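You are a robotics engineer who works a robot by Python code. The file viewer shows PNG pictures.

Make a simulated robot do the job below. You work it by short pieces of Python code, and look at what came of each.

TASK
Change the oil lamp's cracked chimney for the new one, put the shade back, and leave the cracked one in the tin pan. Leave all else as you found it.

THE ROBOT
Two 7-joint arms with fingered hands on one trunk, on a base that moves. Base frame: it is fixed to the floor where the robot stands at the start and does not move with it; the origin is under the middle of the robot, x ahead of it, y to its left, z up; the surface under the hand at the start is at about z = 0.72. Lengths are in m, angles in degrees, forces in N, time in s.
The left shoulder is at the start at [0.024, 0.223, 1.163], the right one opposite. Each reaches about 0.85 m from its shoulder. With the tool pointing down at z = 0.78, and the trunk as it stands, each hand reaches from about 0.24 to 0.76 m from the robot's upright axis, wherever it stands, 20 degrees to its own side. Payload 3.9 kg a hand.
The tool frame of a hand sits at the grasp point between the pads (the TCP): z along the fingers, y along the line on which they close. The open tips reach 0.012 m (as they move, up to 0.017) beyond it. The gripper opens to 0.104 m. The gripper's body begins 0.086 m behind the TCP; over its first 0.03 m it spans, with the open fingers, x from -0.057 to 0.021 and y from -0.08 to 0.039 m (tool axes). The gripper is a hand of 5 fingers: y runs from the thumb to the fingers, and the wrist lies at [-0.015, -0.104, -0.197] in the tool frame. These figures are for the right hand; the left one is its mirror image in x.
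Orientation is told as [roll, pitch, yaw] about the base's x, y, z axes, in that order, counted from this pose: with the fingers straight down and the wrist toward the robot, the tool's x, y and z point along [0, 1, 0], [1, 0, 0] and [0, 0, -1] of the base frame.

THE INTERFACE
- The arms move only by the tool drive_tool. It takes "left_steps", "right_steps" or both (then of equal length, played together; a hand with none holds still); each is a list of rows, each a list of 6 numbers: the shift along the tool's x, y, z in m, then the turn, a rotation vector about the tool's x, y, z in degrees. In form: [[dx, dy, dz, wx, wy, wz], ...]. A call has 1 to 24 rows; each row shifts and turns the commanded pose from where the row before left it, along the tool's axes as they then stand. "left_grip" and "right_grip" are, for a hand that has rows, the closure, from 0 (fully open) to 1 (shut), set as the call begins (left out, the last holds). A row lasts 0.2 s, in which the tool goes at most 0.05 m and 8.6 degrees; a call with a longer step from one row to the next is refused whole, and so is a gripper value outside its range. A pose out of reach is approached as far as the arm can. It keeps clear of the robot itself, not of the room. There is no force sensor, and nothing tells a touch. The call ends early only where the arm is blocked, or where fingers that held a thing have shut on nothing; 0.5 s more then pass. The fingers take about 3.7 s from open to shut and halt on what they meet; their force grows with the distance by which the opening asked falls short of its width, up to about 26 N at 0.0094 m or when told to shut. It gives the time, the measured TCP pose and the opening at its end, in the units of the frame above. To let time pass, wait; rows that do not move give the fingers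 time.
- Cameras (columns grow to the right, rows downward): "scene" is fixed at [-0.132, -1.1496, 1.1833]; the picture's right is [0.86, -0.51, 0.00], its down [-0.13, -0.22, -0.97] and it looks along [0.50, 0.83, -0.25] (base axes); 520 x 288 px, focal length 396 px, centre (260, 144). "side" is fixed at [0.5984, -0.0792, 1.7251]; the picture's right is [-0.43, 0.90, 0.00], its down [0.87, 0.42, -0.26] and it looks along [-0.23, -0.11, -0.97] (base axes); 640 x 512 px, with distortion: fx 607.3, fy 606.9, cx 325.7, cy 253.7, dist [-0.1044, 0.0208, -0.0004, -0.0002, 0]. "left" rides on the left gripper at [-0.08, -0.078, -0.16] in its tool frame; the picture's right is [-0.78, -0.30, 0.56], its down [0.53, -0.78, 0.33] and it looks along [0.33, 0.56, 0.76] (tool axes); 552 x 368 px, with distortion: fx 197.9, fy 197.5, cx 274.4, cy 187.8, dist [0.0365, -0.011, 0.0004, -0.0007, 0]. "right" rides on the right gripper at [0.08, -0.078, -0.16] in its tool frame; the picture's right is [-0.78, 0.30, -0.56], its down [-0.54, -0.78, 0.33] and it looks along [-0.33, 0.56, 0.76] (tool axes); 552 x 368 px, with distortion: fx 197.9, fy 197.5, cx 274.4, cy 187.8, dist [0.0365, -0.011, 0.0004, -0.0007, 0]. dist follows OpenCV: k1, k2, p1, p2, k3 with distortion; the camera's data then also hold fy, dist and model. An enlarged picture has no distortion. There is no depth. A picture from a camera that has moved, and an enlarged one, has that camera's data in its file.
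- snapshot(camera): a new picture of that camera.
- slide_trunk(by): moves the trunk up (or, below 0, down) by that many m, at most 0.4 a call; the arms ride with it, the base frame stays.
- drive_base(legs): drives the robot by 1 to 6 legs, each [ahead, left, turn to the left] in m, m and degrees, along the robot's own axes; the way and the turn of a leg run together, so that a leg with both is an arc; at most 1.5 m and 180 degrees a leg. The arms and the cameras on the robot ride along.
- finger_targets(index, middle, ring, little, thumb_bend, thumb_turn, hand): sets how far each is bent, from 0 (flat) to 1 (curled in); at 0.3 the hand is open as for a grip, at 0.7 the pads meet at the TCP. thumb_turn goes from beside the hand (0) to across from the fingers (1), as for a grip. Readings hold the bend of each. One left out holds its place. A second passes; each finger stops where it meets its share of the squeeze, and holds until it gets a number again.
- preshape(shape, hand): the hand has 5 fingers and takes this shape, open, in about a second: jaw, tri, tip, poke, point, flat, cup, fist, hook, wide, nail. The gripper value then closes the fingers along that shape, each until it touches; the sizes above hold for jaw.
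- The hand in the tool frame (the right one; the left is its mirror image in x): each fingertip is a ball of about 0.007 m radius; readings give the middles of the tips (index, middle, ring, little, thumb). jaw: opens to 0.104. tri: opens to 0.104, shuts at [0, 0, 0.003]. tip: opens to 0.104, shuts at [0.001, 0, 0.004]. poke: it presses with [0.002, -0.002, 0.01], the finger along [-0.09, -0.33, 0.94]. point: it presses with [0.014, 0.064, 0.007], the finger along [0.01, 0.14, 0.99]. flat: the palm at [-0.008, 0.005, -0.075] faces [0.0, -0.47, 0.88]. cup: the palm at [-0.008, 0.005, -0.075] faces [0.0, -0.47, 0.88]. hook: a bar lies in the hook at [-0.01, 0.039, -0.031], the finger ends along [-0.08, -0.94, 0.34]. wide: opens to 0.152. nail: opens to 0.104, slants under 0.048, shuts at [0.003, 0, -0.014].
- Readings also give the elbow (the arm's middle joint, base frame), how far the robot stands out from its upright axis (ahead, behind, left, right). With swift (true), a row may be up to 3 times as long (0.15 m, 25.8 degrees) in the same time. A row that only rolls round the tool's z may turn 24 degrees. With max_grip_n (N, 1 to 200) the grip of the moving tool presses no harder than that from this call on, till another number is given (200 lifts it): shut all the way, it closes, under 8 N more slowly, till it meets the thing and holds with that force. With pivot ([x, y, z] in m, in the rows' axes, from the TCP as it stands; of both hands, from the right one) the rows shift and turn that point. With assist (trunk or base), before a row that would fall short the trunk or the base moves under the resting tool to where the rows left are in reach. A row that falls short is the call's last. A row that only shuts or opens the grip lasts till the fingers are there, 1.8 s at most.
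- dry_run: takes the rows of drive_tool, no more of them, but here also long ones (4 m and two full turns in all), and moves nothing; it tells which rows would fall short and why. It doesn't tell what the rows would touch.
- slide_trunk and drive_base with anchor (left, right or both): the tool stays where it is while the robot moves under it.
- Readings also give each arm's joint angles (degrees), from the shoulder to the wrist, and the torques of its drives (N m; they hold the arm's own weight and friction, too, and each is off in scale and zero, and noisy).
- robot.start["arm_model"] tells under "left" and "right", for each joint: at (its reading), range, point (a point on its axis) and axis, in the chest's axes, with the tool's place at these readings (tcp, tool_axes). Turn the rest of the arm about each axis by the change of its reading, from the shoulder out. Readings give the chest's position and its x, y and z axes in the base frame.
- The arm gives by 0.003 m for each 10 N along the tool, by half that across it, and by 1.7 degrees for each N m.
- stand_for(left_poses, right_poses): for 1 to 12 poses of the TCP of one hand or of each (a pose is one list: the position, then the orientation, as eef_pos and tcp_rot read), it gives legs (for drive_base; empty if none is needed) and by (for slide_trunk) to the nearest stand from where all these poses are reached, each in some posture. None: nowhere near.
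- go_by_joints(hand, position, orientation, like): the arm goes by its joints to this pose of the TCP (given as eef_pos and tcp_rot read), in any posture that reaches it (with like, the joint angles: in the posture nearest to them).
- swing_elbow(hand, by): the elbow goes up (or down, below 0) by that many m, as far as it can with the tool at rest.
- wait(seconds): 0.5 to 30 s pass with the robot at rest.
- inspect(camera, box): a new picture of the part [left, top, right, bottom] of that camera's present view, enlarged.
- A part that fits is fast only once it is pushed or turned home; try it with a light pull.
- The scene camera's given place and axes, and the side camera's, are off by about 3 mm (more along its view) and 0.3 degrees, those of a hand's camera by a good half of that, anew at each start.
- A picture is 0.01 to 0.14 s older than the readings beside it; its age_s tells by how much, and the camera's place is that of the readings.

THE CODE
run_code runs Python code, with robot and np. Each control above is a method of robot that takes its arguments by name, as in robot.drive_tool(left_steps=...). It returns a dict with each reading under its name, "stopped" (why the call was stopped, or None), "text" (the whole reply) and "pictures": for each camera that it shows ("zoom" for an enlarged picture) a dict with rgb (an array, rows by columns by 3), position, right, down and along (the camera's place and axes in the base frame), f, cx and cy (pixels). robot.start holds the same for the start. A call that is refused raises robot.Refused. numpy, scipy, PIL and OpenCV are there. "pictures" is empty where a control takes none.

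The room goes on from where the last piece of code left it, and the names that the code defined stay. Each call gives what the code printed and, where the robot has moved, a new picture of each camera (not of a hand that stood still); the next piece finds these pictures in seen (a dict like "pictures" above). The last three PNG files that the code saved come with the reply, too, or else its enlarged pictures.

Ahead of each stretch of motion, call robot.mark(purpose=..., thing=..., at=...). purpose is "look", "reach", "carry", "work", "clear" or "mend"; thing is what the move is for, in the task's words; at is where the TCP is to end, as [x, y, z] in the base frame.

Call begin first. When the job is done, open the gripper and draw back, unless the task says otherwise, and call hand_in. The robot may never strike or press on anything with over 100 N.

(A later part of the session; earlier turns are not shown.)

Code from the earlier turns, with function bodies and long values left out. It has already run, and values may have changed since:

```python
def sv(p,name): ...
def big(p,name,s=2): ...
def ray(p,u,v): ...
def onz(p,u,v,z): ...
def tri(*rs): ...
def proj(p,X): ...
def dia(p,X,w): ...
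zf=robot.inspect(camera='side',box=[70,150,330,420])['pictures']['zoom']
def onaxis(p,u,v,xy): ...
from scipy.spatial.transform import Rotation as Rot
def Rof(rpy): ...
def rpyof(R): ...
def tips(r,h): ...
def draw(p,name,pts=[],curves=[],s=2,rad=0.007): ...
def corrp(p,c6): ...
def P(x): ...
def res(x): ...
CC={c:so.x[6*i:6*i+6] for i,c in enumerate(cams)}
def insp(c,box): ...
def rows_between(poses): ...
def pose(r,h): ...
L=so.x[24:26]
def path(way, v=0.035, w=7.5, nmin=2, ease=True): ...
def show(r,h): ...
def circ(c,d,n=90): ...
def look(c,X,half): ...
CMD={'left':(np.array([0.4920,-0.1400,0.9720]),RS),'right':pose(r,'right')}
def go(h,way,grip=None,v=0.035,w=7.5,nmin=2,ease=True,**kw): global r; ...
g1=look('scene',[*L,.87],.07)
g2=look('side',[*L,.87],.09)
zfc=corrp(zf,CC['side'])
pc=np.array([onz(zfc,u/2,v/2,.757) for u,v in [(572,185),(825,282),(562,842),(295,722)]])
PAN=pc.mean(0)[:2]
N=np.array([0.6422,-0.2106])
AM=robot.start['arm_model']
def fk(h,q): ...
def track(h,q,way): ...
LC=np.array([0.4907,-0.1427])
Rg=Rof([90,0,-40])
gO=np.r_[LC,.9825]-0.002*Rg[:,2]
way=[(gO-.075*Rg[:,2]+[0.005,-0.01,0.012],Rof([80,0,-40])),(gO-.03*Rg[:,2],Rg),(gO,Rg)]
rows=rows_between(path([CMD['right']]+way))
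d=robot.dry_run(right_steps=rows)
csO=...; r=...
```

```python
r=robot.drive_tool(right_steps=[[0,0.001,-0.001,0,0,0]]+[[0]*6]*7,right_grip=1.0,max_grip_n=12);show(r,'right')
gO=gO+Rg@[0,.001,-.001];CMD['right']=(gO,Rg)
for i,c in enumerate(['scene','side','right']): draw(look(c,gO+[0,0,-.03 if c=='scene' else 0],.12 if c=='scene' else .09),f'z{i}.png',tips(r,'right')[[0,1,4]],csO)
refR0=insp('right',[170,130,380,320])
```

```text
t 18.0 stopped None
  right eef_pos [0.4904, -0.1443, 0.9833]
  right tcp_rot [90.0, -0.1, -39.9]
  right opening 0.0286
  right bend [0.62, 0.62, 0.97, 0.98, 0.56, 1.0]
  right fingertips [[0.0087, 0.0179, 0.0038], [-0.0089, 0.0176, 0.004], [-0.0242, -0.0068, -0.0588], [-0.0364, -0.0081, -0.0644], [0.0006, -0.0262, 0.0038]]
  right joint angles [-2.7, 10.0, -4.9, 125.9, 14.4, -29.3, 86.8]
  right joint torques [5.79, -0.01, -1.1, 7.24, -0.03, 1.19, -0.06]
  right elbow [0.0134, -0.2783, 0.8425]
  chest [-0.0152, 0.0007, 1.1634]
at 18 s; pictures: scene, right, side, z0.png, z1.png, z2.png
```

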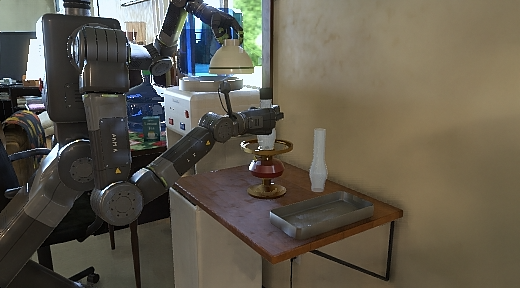

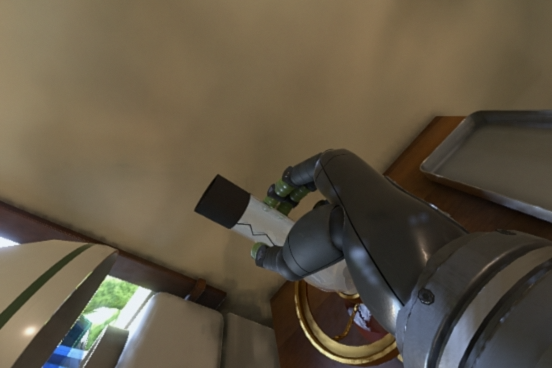

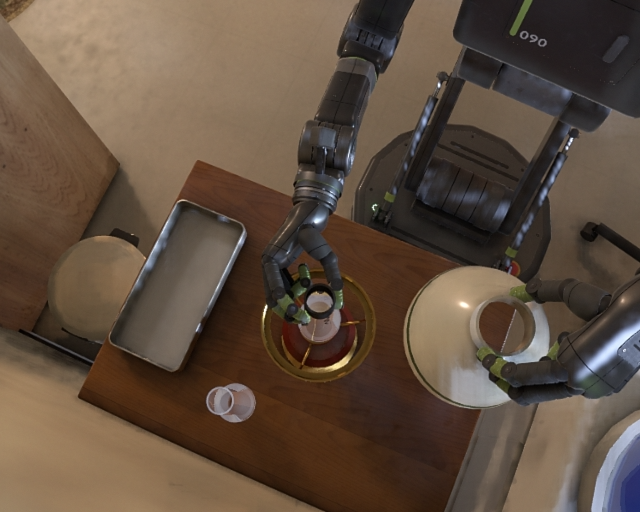

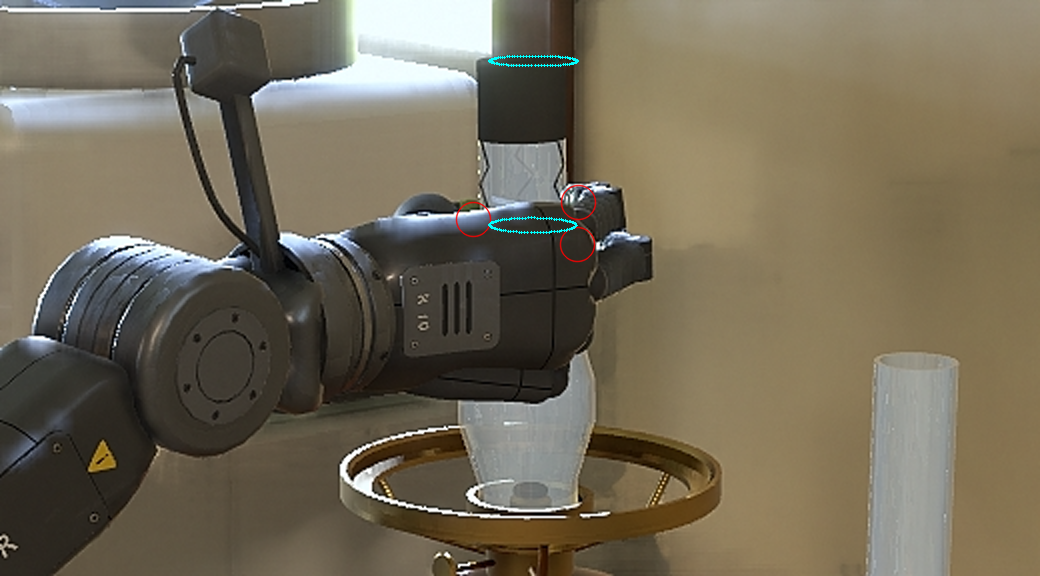

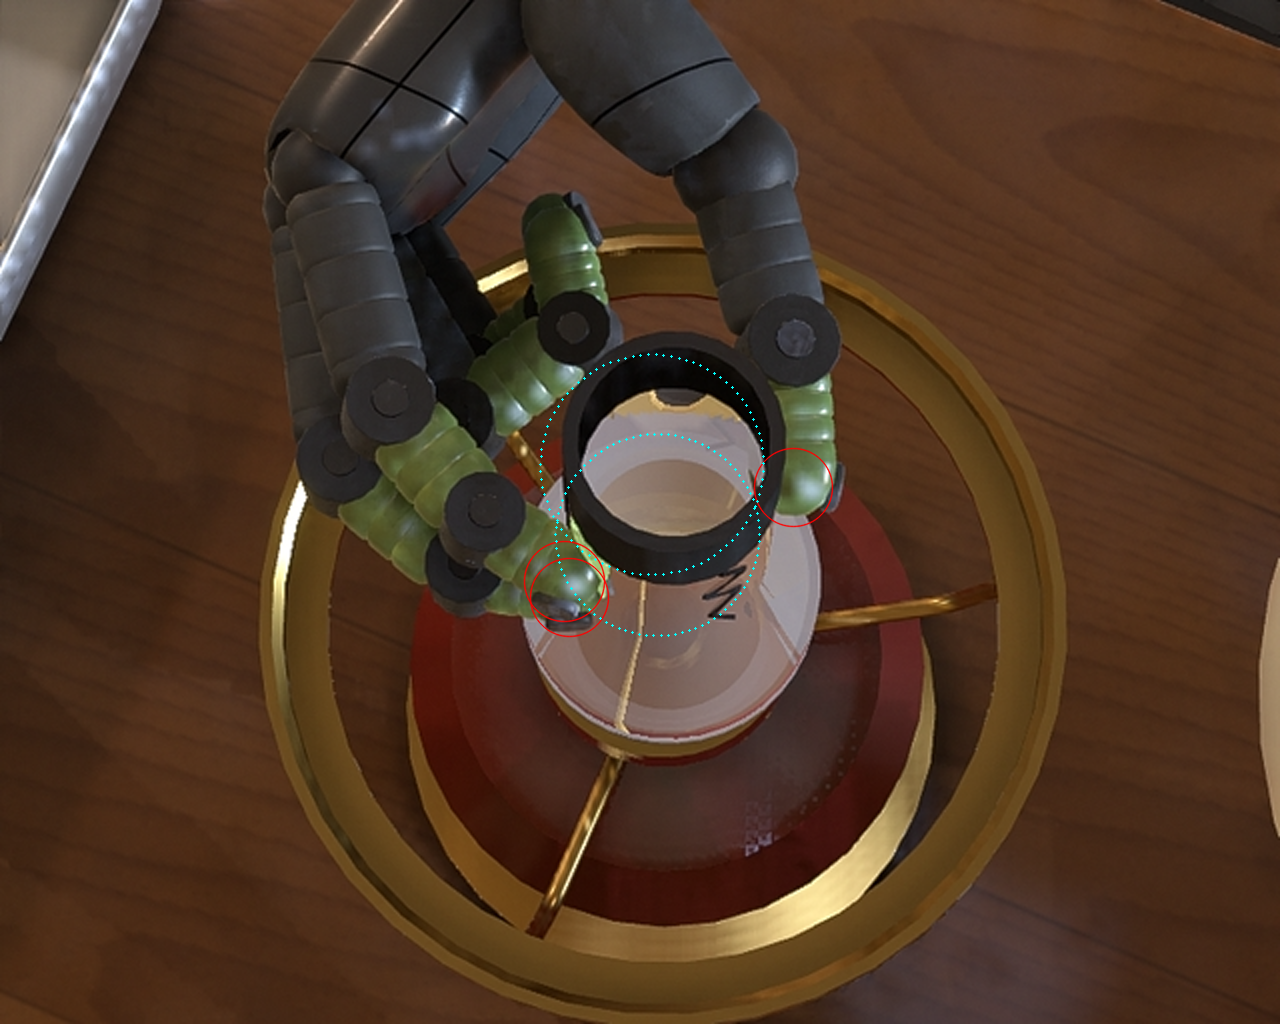

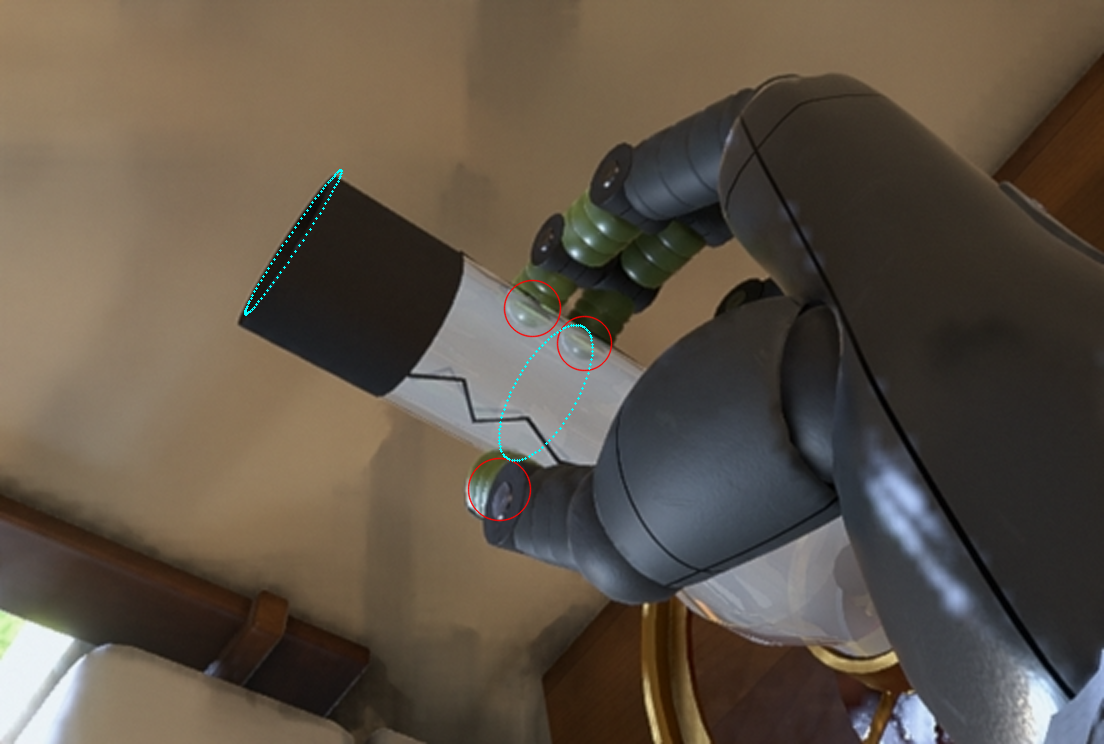

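```python
Rp=Rof([-3.5,0,-87]);pp=np.r_[PAN,.748]+0.032*Rp[:,0]*[1,1,0]
robot.mark(purpose='carry',thing='cracked chimney',at=[float(a) for a in pp])
go('right',[(gO+[0,0,.055],Rg)],v=0.016)
for i,c in enumerate(['scene','side','right']): draw(look(c,gO+[0,0,0 if c=='scene' else 0.055],.14 if c=='scene' else .09),f'z{i}.png',tips(r,'right')[[0,1,4]],[c_+[0,0,.055] for c_ in csO]+[circ([*LC,.8505+.055],.0425),circ([*L,.8772],.162)])
way=[(gO+[0.005,-.08,.06],Rof([80,0,-52])),(gO+[0.025,-.18,.025],Rof([55,0,-72])),(pp+[-0.005,0,.14],Rof([22,0,-85])),(pp+[0,0,.05],Rof([2,0,-87]))]
ps=path([CMD['right']]+way);d=robot.dry_run(right_steps=rows_between(ps));print(len(ps),d['text'])
def clear(ps,axis_t=None,hgrip=None,skipN=False):
    ring=np.r_[circ([*L,.872],.155),circ([*L,.86],.05)];nc=np.array([[*N,z] for z in np.linspace(.72,.92,21)])
    for p,R in ps:
        sph=[([-.015,-.104,-.197],.06),([-.015,-.065,-.15],.042),([.08,-.078,-.16],.035),([-.015,0,-.09],.045),([0,-.035,-.07],.016),([0,-.04,0],.01),([0,.045,-.02],.02)]
        if axis_t is not None: sph+=[(np.array(axis_t)*(h-hgrip),rr) for h,rr in[(0,.022),(.055,.03),(.2,.018)]]
        C=np.array([p+R@np.array(c) for c,_ in sph]);rr=np.array([a for _,a in sph])
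        dr=np.linalg.norm(C[:,None]-ring,axis=2).min(1)-rr-.006;dn=np.linalg.norm(C[:,None]-nc,axis=2).min(1)-rr-.02
        print(p.round(3),'ring',dr.min().round(3),dr.argmin(),'new',dn.min().round(3),dn.argmin(),'low',(C[:,2]-rr).min().round(3),'xmax',(C[:,0]+rr).max().round(3))
clear(ps+[(pp,Rp)],[1,0,0],.132)
```

```text
6 rows; cmd [ 0.4895 -0.1456  1.0375]
t 19.8 stopped None
  right eef_pos [0.4905, -0.1433, 1.0383]
  right tcp_rot [90.0, -0.1, -39.9]
  right opening 0.0263
  right bend [0.61, 0.62, 1.0, 1.0, 0.56, 1.0]
  right fingertips [[0.0087, 0.0179, 0.0038], [-0.0076, 0.018, 0.0045], [-0.0255, -0.0053, -0.0656], [-0.0369, -0.0063, -0.0699], [0.0016, -0.0268, 0.003]]
  right joint angles [3.4, 12.7, -5.9, 132.0, 10.8, -40.3, 94.5]
  right joint torques [6.78, -0.02, -0.71, 6.51, -0.07, 1.36, -0.06]
  right elbow [0.0462, -0.29, 0.8446]
  chest [-0.0151, 0.0006, 1.1638]
17 every row is in reach
right fingertips at the last pose, as now bent (base frame): [[0.556, -0.404, 0.796], [0.539, -0.405, 0.795], [0.518, -0.383, 0.864], [0.506, -0.382, 0.868], [0.546, -0.36, 0.797]]
[ 0.49  -0.146  1.038] ring 0.022 7 new 0.121 8 low 0.884 xmax 0.531
[ 0.49  -0.159  1.039] ring 0.02 7 new 0.117 8 low 0.885 xmax 0.53
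[ 0.491 -0.187  1.042] ring 0.018 7 new 0.113 8 low 0.888 xmax 0.529
[ 0.494 -0.219  1.042] ring 0.014 7 new 0.115 8 low 0.89 xmax 0.527
[ 0.497 -0.247  1.041] ring 0.034 7 new 0.124 8 low 0.891 xmax 0.53
[ 0.502 -0.273  1.035] ring 0.059 7 new 0.136 8 low 0.889 xmax 0.541
[ 0.507 -0.297  1.025] ring 0.081 7 new 0.148 8 low 0.885 xmax 0.552
[ 0.512 -0.317  1.014] ring 0.099 8 new 0.155 5 low 0.88 xmax 0.564
[ 0.517 -0.334  1.   ] ring 0.11 8 new 0.15 5 low 0.875 xmax 0.576
[ 0.523 -0.352  0.98 ] ring 0.119 8 new 0.145 5 low 0.865 xmax 0.589
[ 0.53  -0.369  0.954] ring 0.124 5 new 0.139 9 low 0.852 xmax 0.601
[ 0.536 -0.381  0.925] ring 0.121 5 new 0.136 9 low 0.836 xmax 0.612
[ 0.54  -0.388  0.895] ring 0.119 5 new 0.138 9 low 0.82 xmax 0.62
[ 0.543 -0.388  0.865] ring 0.118 5 new 0.117 2 low 0.806 xmax 0.626
[ 0.545 -0.388  0.832] ring 0.1 0 new 0.081 2 low 0.789 xmax 0.63
[ 0.546 -0.388  0.809] ring 0.082 0 new 0.06 2 low 0.773 xmax 0.644
[ 0.546 -0.388  0.798] ring 0.074 0 new 0.052 2 low 0.765 xmax 0.651
[ 0.546 -0.388  0.748] ring 0.037 0 new 0.04 2 low 0.723 xmax 0.666
at 20 s; pictures: scene, right, side, z0.png, z1.png, z2.png
```

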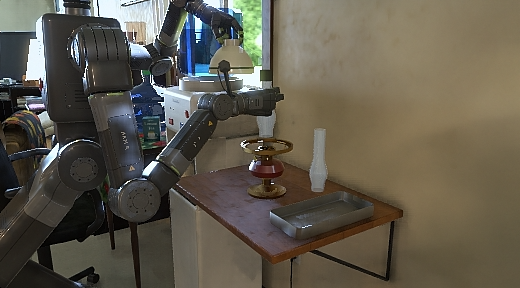

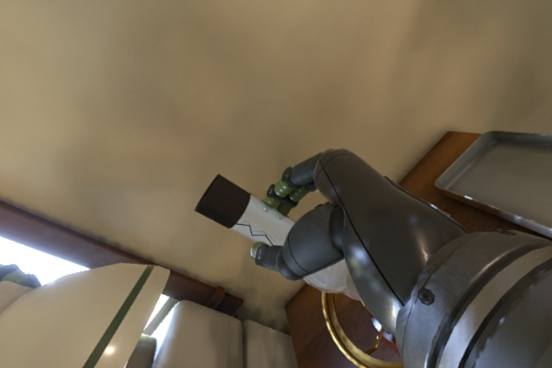

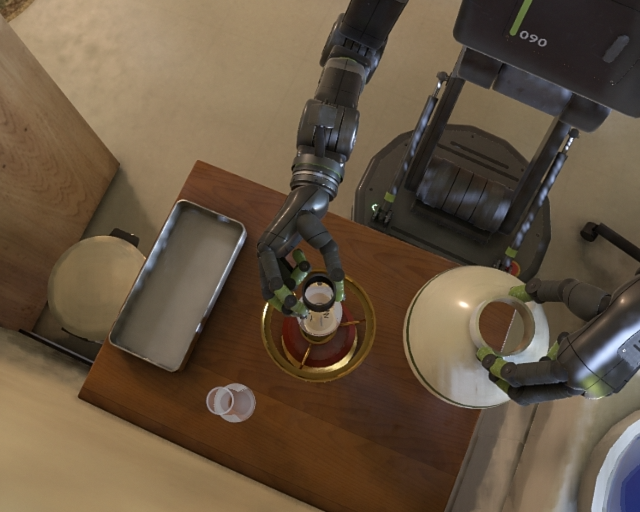

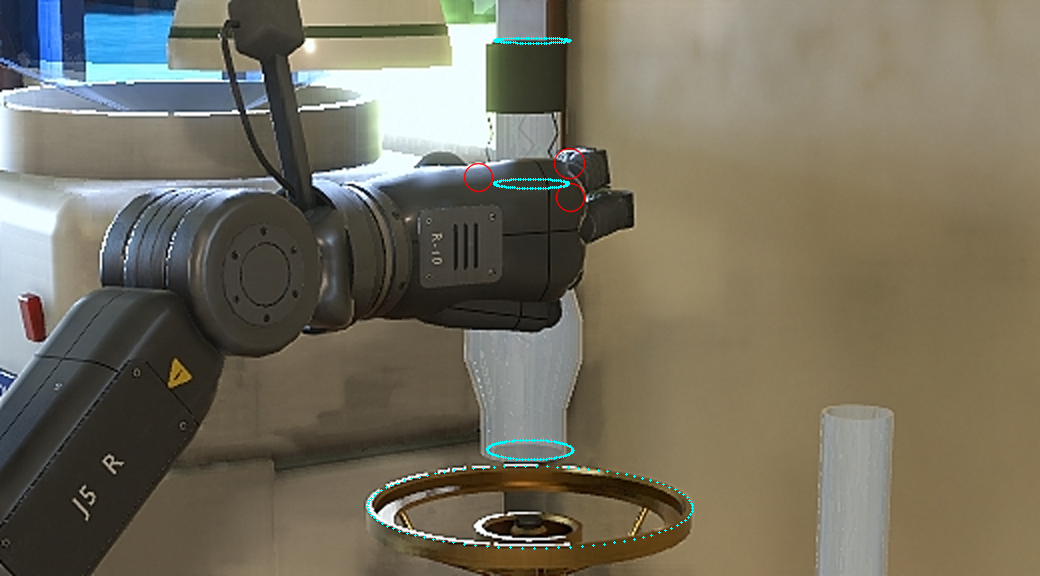

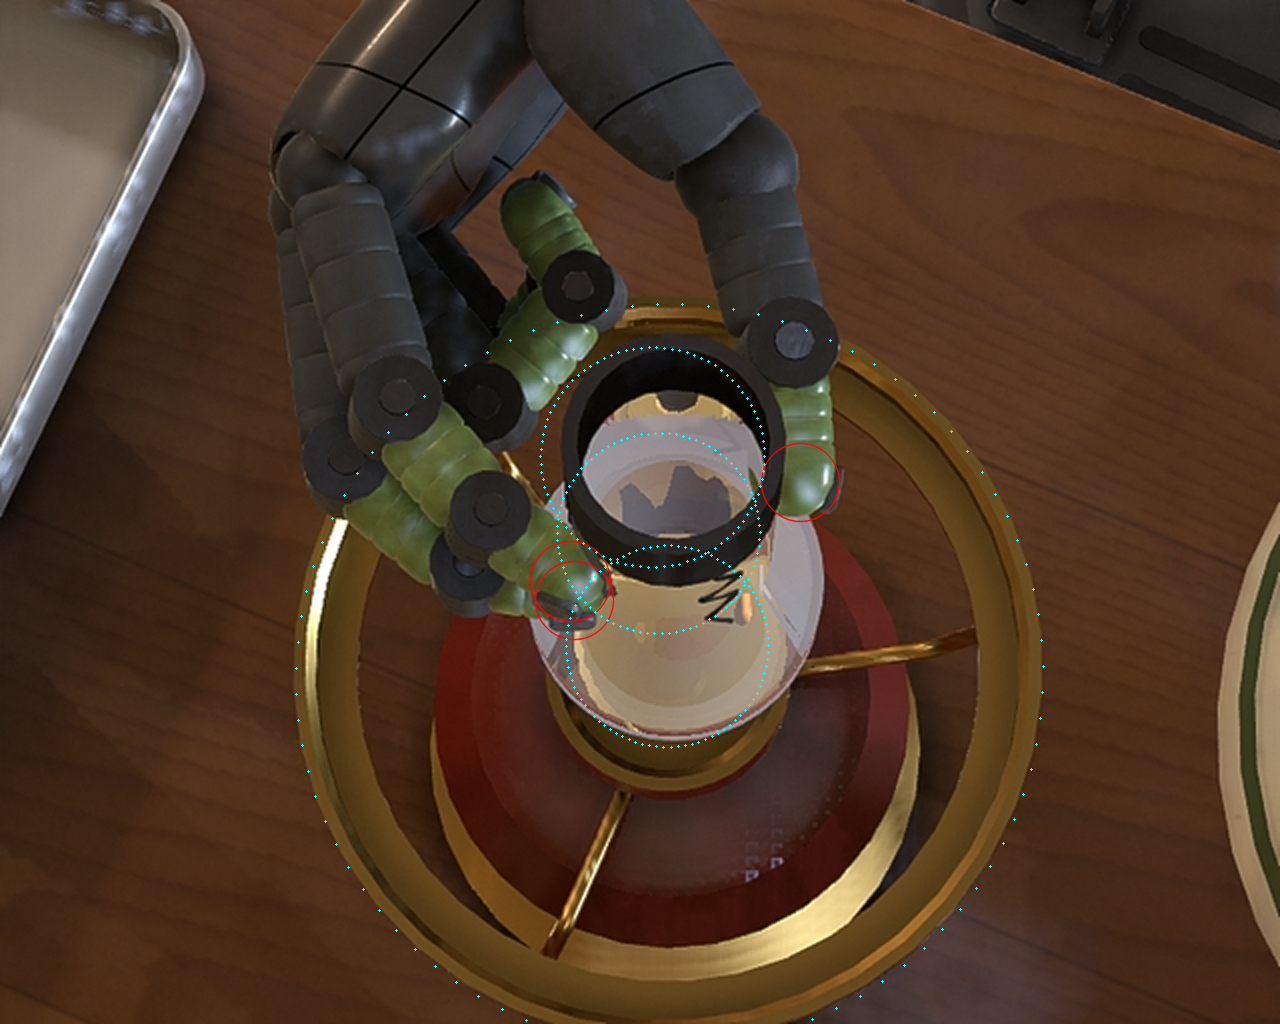

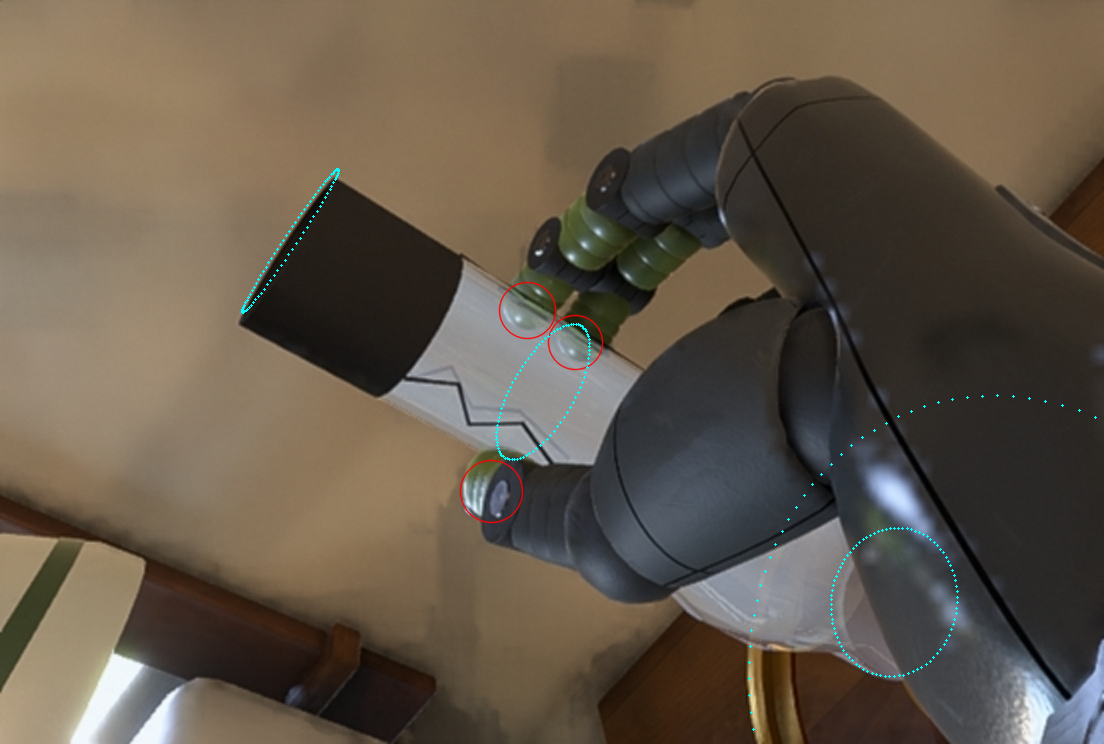

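```python
pp=np.array([0.546,-0.391,0.748])
way=[(gO+[0.005,-.08,.062],Rof([80,0,-52])),(gO+[0.025,-.18,.025],Rof([55,0,-72])),(pp+[-0.005,0,.14],Rof([22,0,-85])),(pp+[0,0,.035],Rof([-2,0,-87]))]
go('right',way,v=.033,w=7)
def chim(b,a):
    a=np.array(a,float)/np.linalg.norm(a);e1=np.cross(a,[0.1,1,0.05]);e1/=np.linalg.norm(e1);e2=np.cross(a,e1);t=np.linspace(0,2*np.pi,50)[:,None]
    return [np.array(b)+h*a+d/2*(np.cos(t)*e1+np.sin(t)*e2) for h,d in[(0,.0425),(.055,.059),(.2,.036)]]
p,R=pose(r,'right');cc=chim(p+R@[-.132,-.004,.002],R[:,0])
PP={}
for i,c in enumerate(['scene','side','right']): PP[c]=look(c,p+[-.03,0,0],.13 if c!='scene' else .085);draw(PP[c],f'z{i}.png',tips(r,'right')[[0,1,4]],cc)
show(r,'left')
```

```text
18 rows; cmd [ 0.546 -0.391  0.783]
t 24.5 stopped None
  right eef_pos [0.5454, -0.3895, 0.7829]
  right tcp_rot [-2.0, -0.2, -86.8]
  right opening 0.0265
  right bend [0.61, 0.61, 1.0, 1.0, 0.56, 1.0]
  right fingertips [[0.0087, 0.0179, 0.0038], [-0.0086, 0.0172, 0.0043], [-0.0255, -0.0053, -0.0656], [-0.0369, -0.0063, -0.0699], [0.0016, -0.0268, 0.003]]
  right joint angles [41.1, 17.5, -15.5, 69.0, -14.6, -104.9, 84.2]
  right joint torques [16.09, 2.05, -0.15, 5.64, -0.83, -0.11, 0.04]
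  right elbow [0.2342, -0.3172, 0.9295]
  chest [-0.0145, -0.0012, 1.1648]
t 24.5 stopped None
  left eef_pos [0.461, 0.0352, 1.1846]
  left tcp_rot [-36.1, 0.1, -0.1]
  left opening 0.0454
  left bend [0.53, 0.53, 1.0, 1.0, 0.53, 1.0]
  left fingertips [[-0.0093, 0.0294, 0.0041], [0.0085, 0.0287, 0.0043], [0.0254, -0.0047, -0.0649], [0.0369, -0.0049, -0.0707], [0.001, -0.0349, 0.0031]]
  left joint angles [81.5, 29.3, -39.5, 113.7, 66.5, -94.6, 81.2]
  left joint torques [20.91, 0.72, 5.33, 2.02, -0.47, 0.97, 0.01]
  left elbow [0.3103, 0.3713, 1.1212]
  chest [-0.0145, -0.0012, 1.1648]
at 25 s; pictures: scene, right, side, z0.png, z1.png, z2.png
```

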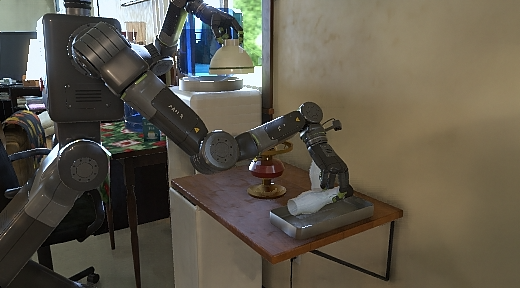

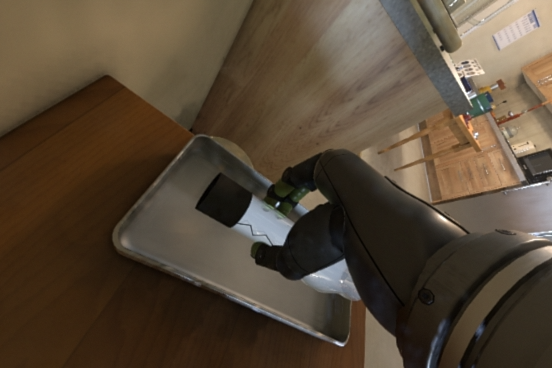

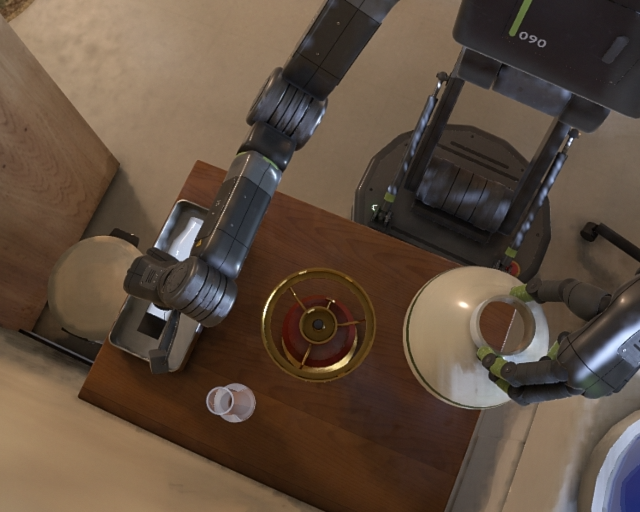

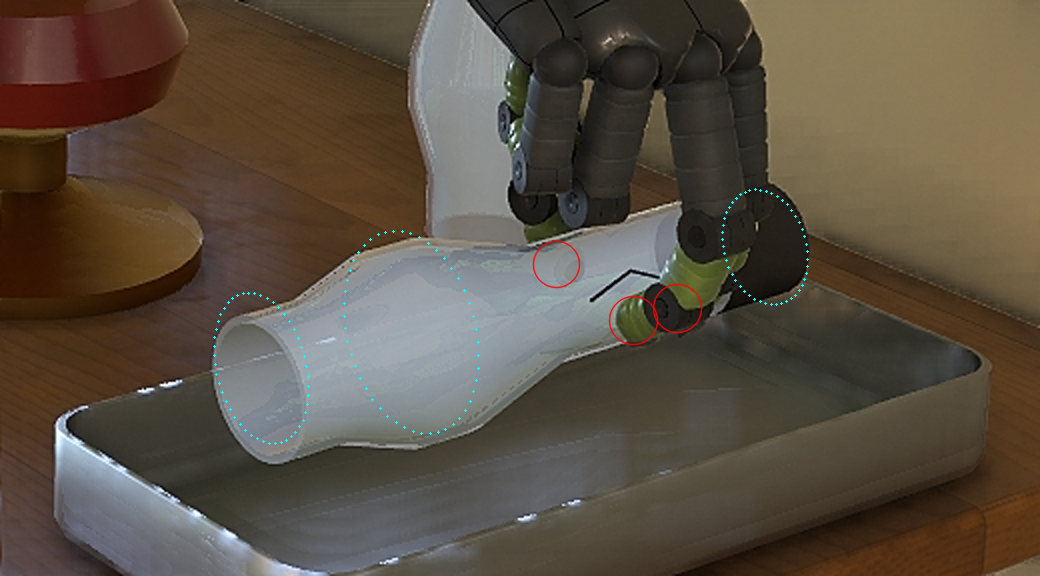

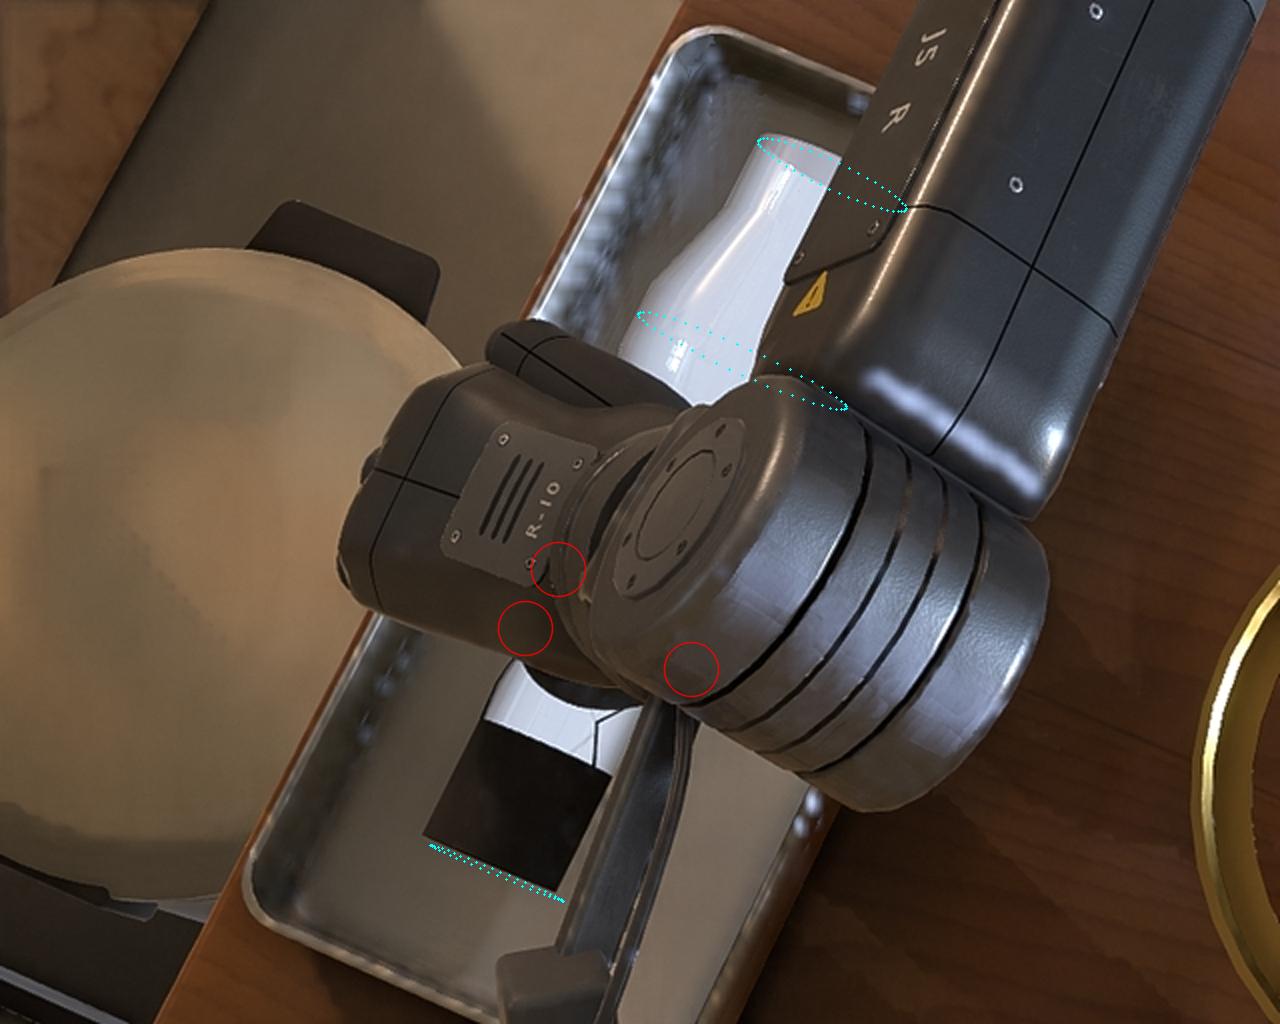

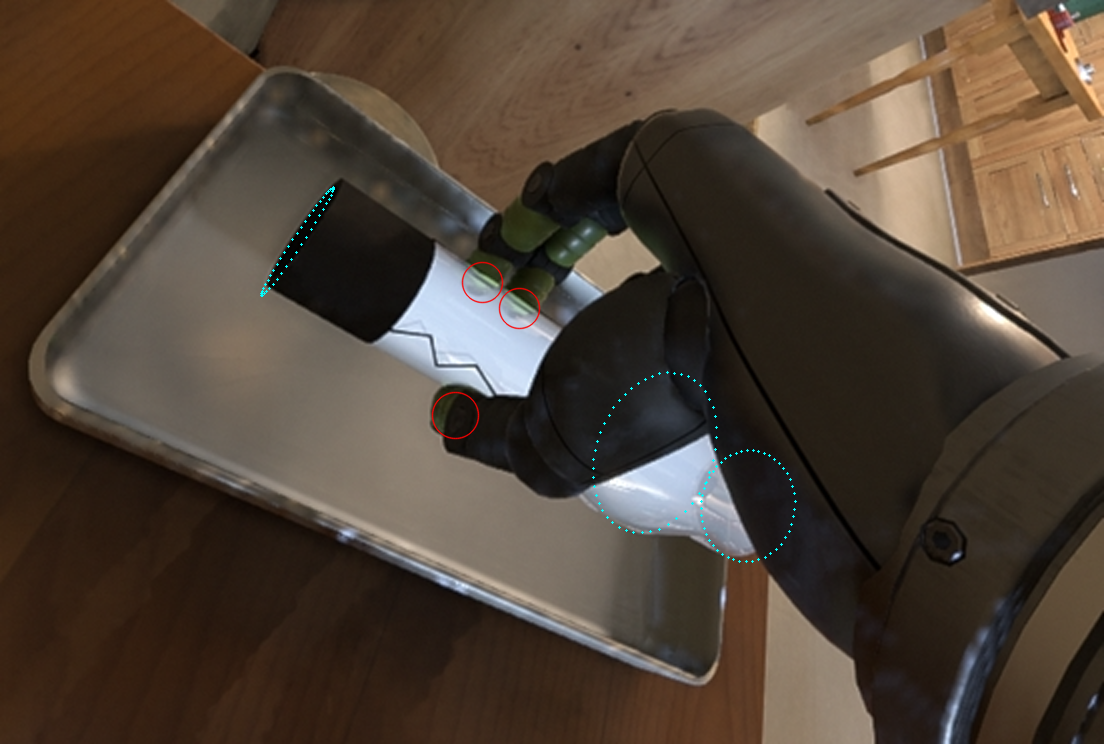

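```python
Rp=Rof([-6,0,-87]);pp=np.array([0.547,-0.391,0.7495])
go('right',[(pp,Rp)],v=.009)
p,R=pose(r,'right');cc=chim(p+R@[-.132,-.004,.008],R@[1,0,-.04])
for i,c in enumerate(['scene','side','right']): PP[c]=look(c,p+[-.03,0,0],.13 if c!='scene' else .085);draw(PP[c],f'z{i}.png',tips(r,'right')[[0,1,4]],cc)
print([c[:,2].min() for c in cc])
```

```text
6 rows; cmd [ 0.547  -0.391   0.7495]
t 26.2 stopped None
  right eef_pos [0.5476, -0.3892, 0.7512]
  right tcp_rot [-5.9, 0.0, -86.9]
  right opening 0.0264
  right bend [0.61, 0.61, 1.0, 1.0, 0.56, 1.0]
  right fingertips [[0.0087, 0.0179, 0.0038], [-0.0086, 0.0172, 0.0043], [-0.0253, -0.0045, -0.0648], [-0.0369, -0.0063, -0.0699], [0.0016, -0.0268, 0.003]]
  right joint angles [43.2, 15.7, -16.4, 59.5, -15.1, -101.4, 84.4]
  right joint torques [15.83, 2.42, -0.45, 6.34, -0.8, -0.2, -0.02]
  right elbow [0.2454, -0.3009, 0.9367]
  chest [-0.0145, -0.0012, 1.1648]
[np.float64(0.735603328767608), np.float64(0.7239072908180088), np.float64(0.7262560375879488)]
at 26 s; pictures: scene, right, side, z0.png, z1.png, z2.png
```

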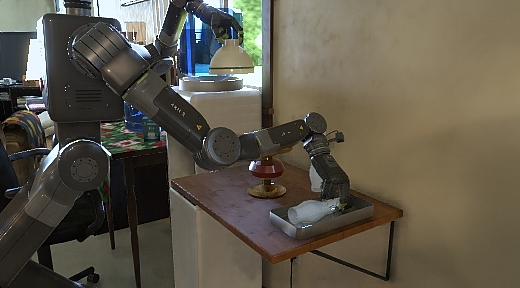

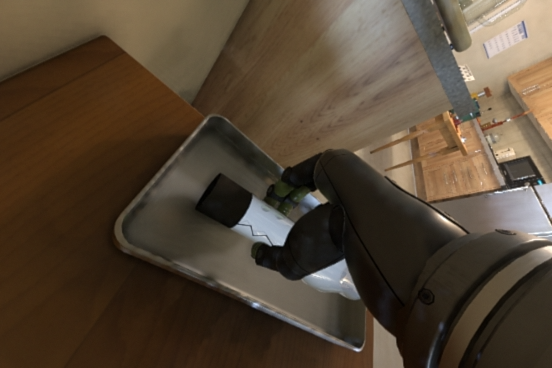

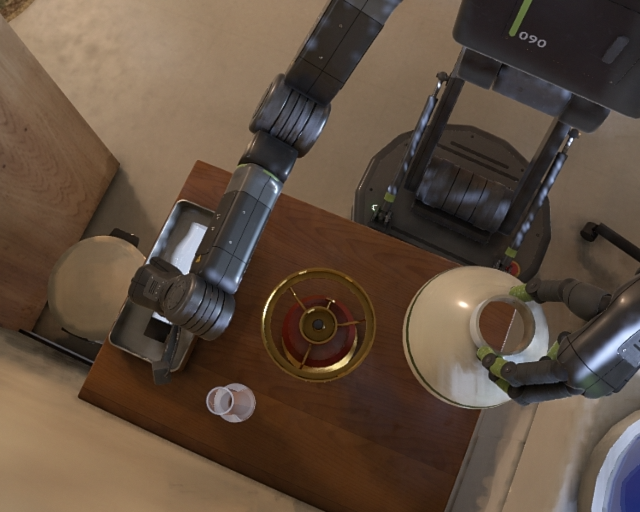

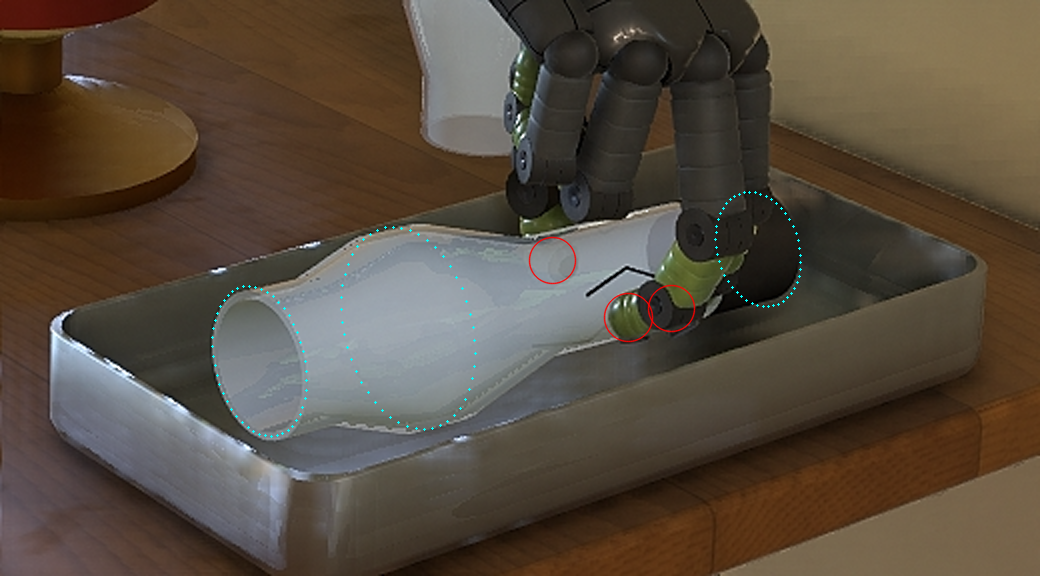

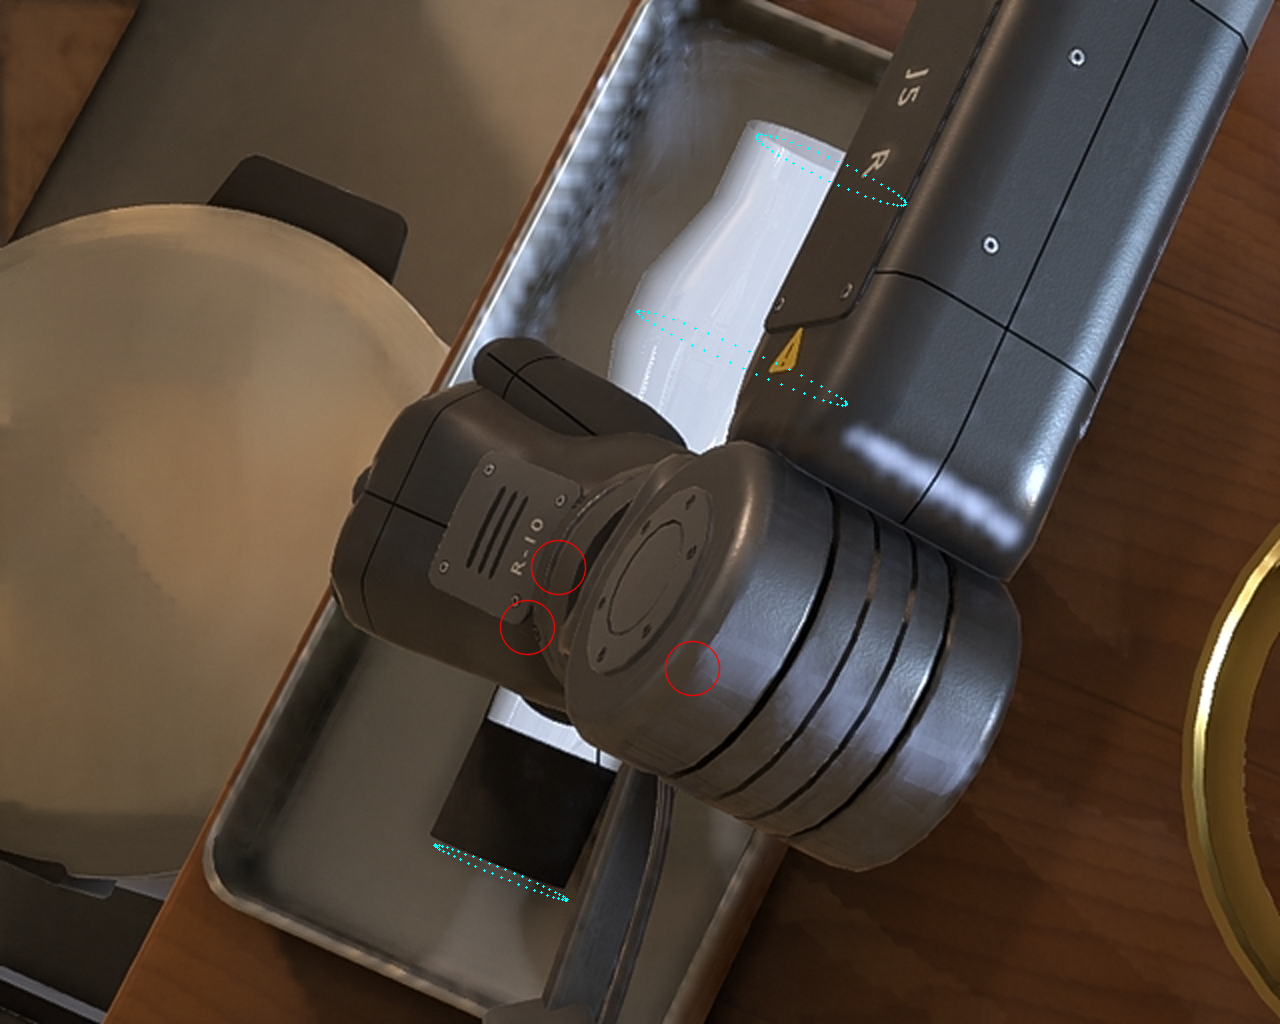

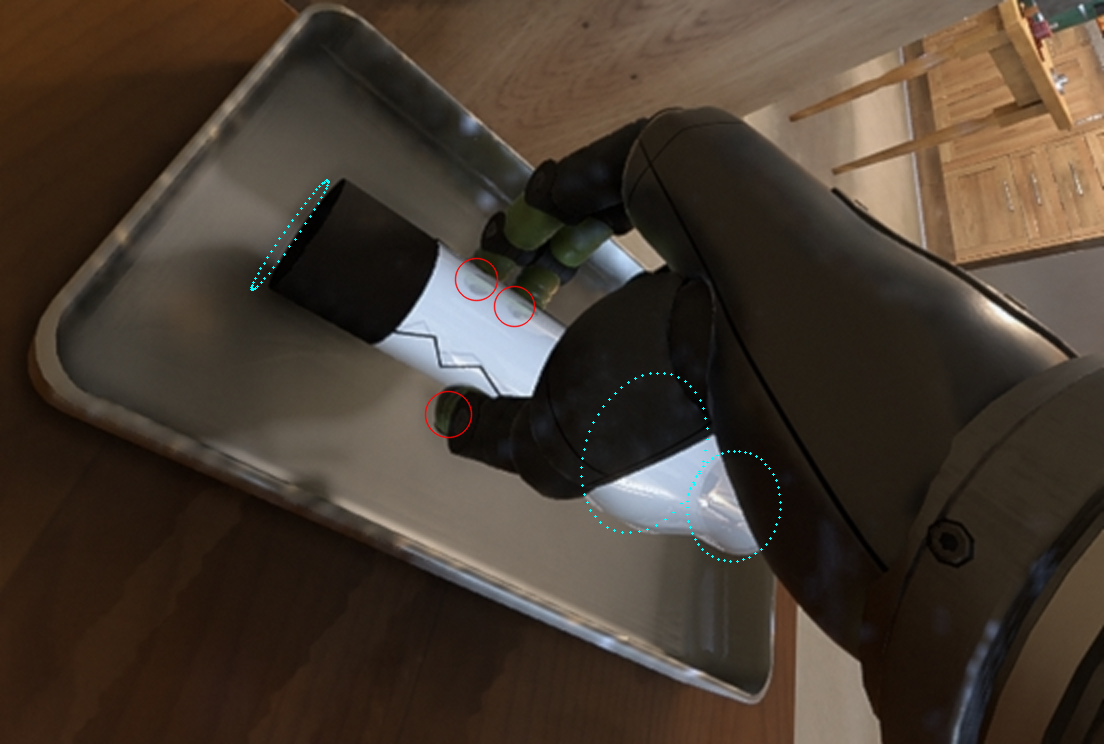

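```python
pp=pp-[0,0,.0025]
go('right',[(pp,Rof([-6.5,0,-87]))],nmin=1,ease=False)
robot.mark(purpose='clear',thing='cracked chimney',at=[float(a) for a in pp])
r=robot.drive_tool(right_steps=[[0]*6],right_grip=0.47);show(r,'right')
for i,c in enumerate(['scene','right']): draw(look(c,pp+[-.03,0,0],.13 if c!='scene' else .085),f'z{i}.png')
Rn=Rof([78,0,-25]);gN=np.r_[N,.878]-Rn@[0,-.003,.002];hz=Rn[:,2]*[1,1,0];hz/=np.linalg.norm(hz)
wayN=[(pp+[0,0,.05],Rof([2,0,-85])),(pp+[0.015,0.02,.115],Rof([35,0,-58])),(gN-.075*hz+[0,0,.004],Rof([72,0,-28])),(gN-.03*hz,Rn),(gN,Rn)]
ps=path([CMD['right']]+wayN);d=robot.dry_run(right_steps=rows_between(ps));print(len(ps),d['text']);clear(ps)
track('right',r['right_joint angles'],[CMD['right']]+wayN)
```

```text
1 rows; cmd [ 0.547 -0.391  0.747]
t 26.7 stopped None
  right eef_pos [0.5477, -0.3894, 0.7493]
  right tcp_rot [-6.6, 0.0, -86.9]
  right opening 0.0264
  right bend [0.61, 0.61, 1.0, 1.0, 0.56, 1.0]
  right fingertips [[0.0087, 0.0179, 0.0038], [-0.0086, 0.0172, 0.0043], [-0.0253, -0.0045, -0.0648], [-0.0369, -0.0063, -0.0699], [0.0016, -0.0268, 0.003]]
  right joint angles [43.6, 15.5, -16.6, 58.2, -15.2, -101.2, 84.3]
  right joint torques [16.23, 1.9, -0.69, 5.83, -0.86, -0.29, -0.06]
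  right elbow [0.2471, -0.3044, 0.9379]
  chest [-0.0145, -0.0012, 1.1648]
t 28.5 stopped None
  right eef_pos [0.5476, -0.3895, 0.7496]
  right tcp_rot [-6.7, -0.1, -86.9]
  right opening 0.0556
  right bend [0.49, 0.49, 0.96, 0.97, 0.47, 1.0]
  right fingertips [[0.0083, 0.0345, 0.0041], [-0.0091, 0.0348, 0.0031], [-0.0252, -0.0062, -0.0569], [-0.0363, -0.0077, -0.0636], [0.0, -0.0365, 0.0027]]
  right joint angles [43.7, 15.5, -16.6, 58.2, -15.2, -101.2, 84.3]
  right joint torques [15.93, 1.79, -0.57, 5.83, -0.72, -0.21, 0.01]
  right elbow [0.2471, -0.3044, 0.9379]
  chest [-0.0145, -0.0011, 1.1648]
19 every row is in reach
right fingertips at the last pose, as now bent (base frame): [[0.677, -0.221, 0.887], [0.677, -0.225, 0.87], [0.613, -0.265, 0.867], [0.607, -0.271, 0.858], [0.613, -0.194, 0.879]]
[ 0.547 -0.391  0.747] ring 0.041 0 new 0.042 2 low 0.737 xmax 0.675
[ 0.547 -0.391  0.761] ring 0.049 0 new 0.042 2 low 0.751 xmax 0.669
[ 0.547 -0.391  0.788] ring 0.068 0 new 0.047 2 low 0.778 xmax 0.656
[ 0.547 -0.391  0.808] ring 0.086 0 new 0.064 2 low 0.799 xmax 0.636
[ 0.549 -0.389  0.823] ring 0.102 0 new 0.084 2 low 0.815 xmax 0.614
[ 0.551 -0.386  0.836] ring 0.115 0 new 0.105 2 low 0.828 xmax 0.594
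[ 0.554 -0.382  0.847] ring 0.117 5 new 0.124 2 low 0.838 xmax 0.584
[ 0.557 -0.377  0.855] ring 0.113 5 new 0.136 5 low 0.846 xmax 0.589
[ 0.561 -0.372  0.861] ring 0.109 5 new 0.133 5 low 0.851 xmax 0.595
[ 0.565 -0.366  0.866] ring 0.104 5 new 0.128 5 low 0.857 xmax 0.601
[ 0.571 -0.357  0.87 ] ring 0.098 5 new 0.121 5 low 0.862 xmax 0.61
[ 0.578 -0.345  0.875] ring 0.091 5 new 0.111 5 low 0.865 xmax 0.619
[ 0.586 -0.331  0.878] ring 0.082 5 new 0.098 5 low 0.867 xmax 0.63
[ 0.595 -0.315  0.881] ring 0.072 5 new 0.083 5 low 0.864 xmax 0.641
[ 0.605 -0.296  0.882] ring 0.062 5 new 0.067 5 low 0.857 xmax 0.654
[ 0.616 -0.275  0.882] ring 0.052 5 new 0.047 5 low 0.849 xmax 0.667
[ 0.63  -0.243  0.878] ring 0.04 5 new 0.02 5 low 0.838 xmax 0.683
[ 0.64  -0.223  0.878] ring 0.036 5 new 0.009 5 low 0.837 xmax 0.692
[ 0.644 -0.214  0.878] ring 0.036 5 new 0.007 5 low 0.837 xmax 0.697
   [  39   19  -14   75  -14 -104   84] elbow [ 0.22 -0.32  0.92] wrist [ 0.52 -0.29  0.99] min|q6| 101
   [ 19  27   0 103   8 -73  75] elbow [ 0.13 -0.37  0.89] wrist [ 0.4  -0.35  1.02] min|q6| 73
   [ 20  29  -2  82  76 -35  30] elbow [ 0.13 -0.38  0.9 ] wrist [ 0.43 -0.4   0.93] min|q6| 35
   [ 24  23  -3  75  85 -35  19] elbow [ 0.15 -0.35  0.89] wrist [ 0.45 -0.37  0.9 ] min|q6| 35
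   [ 26  20  -5  74  82 -32  21] elbow [ 0.16 -0.33  0.89] wrist [ 0.47 -0.35  0.9 ] min|q6| 32
at 28 s; pictures: scene, right, side, z0.png, z1.png
```

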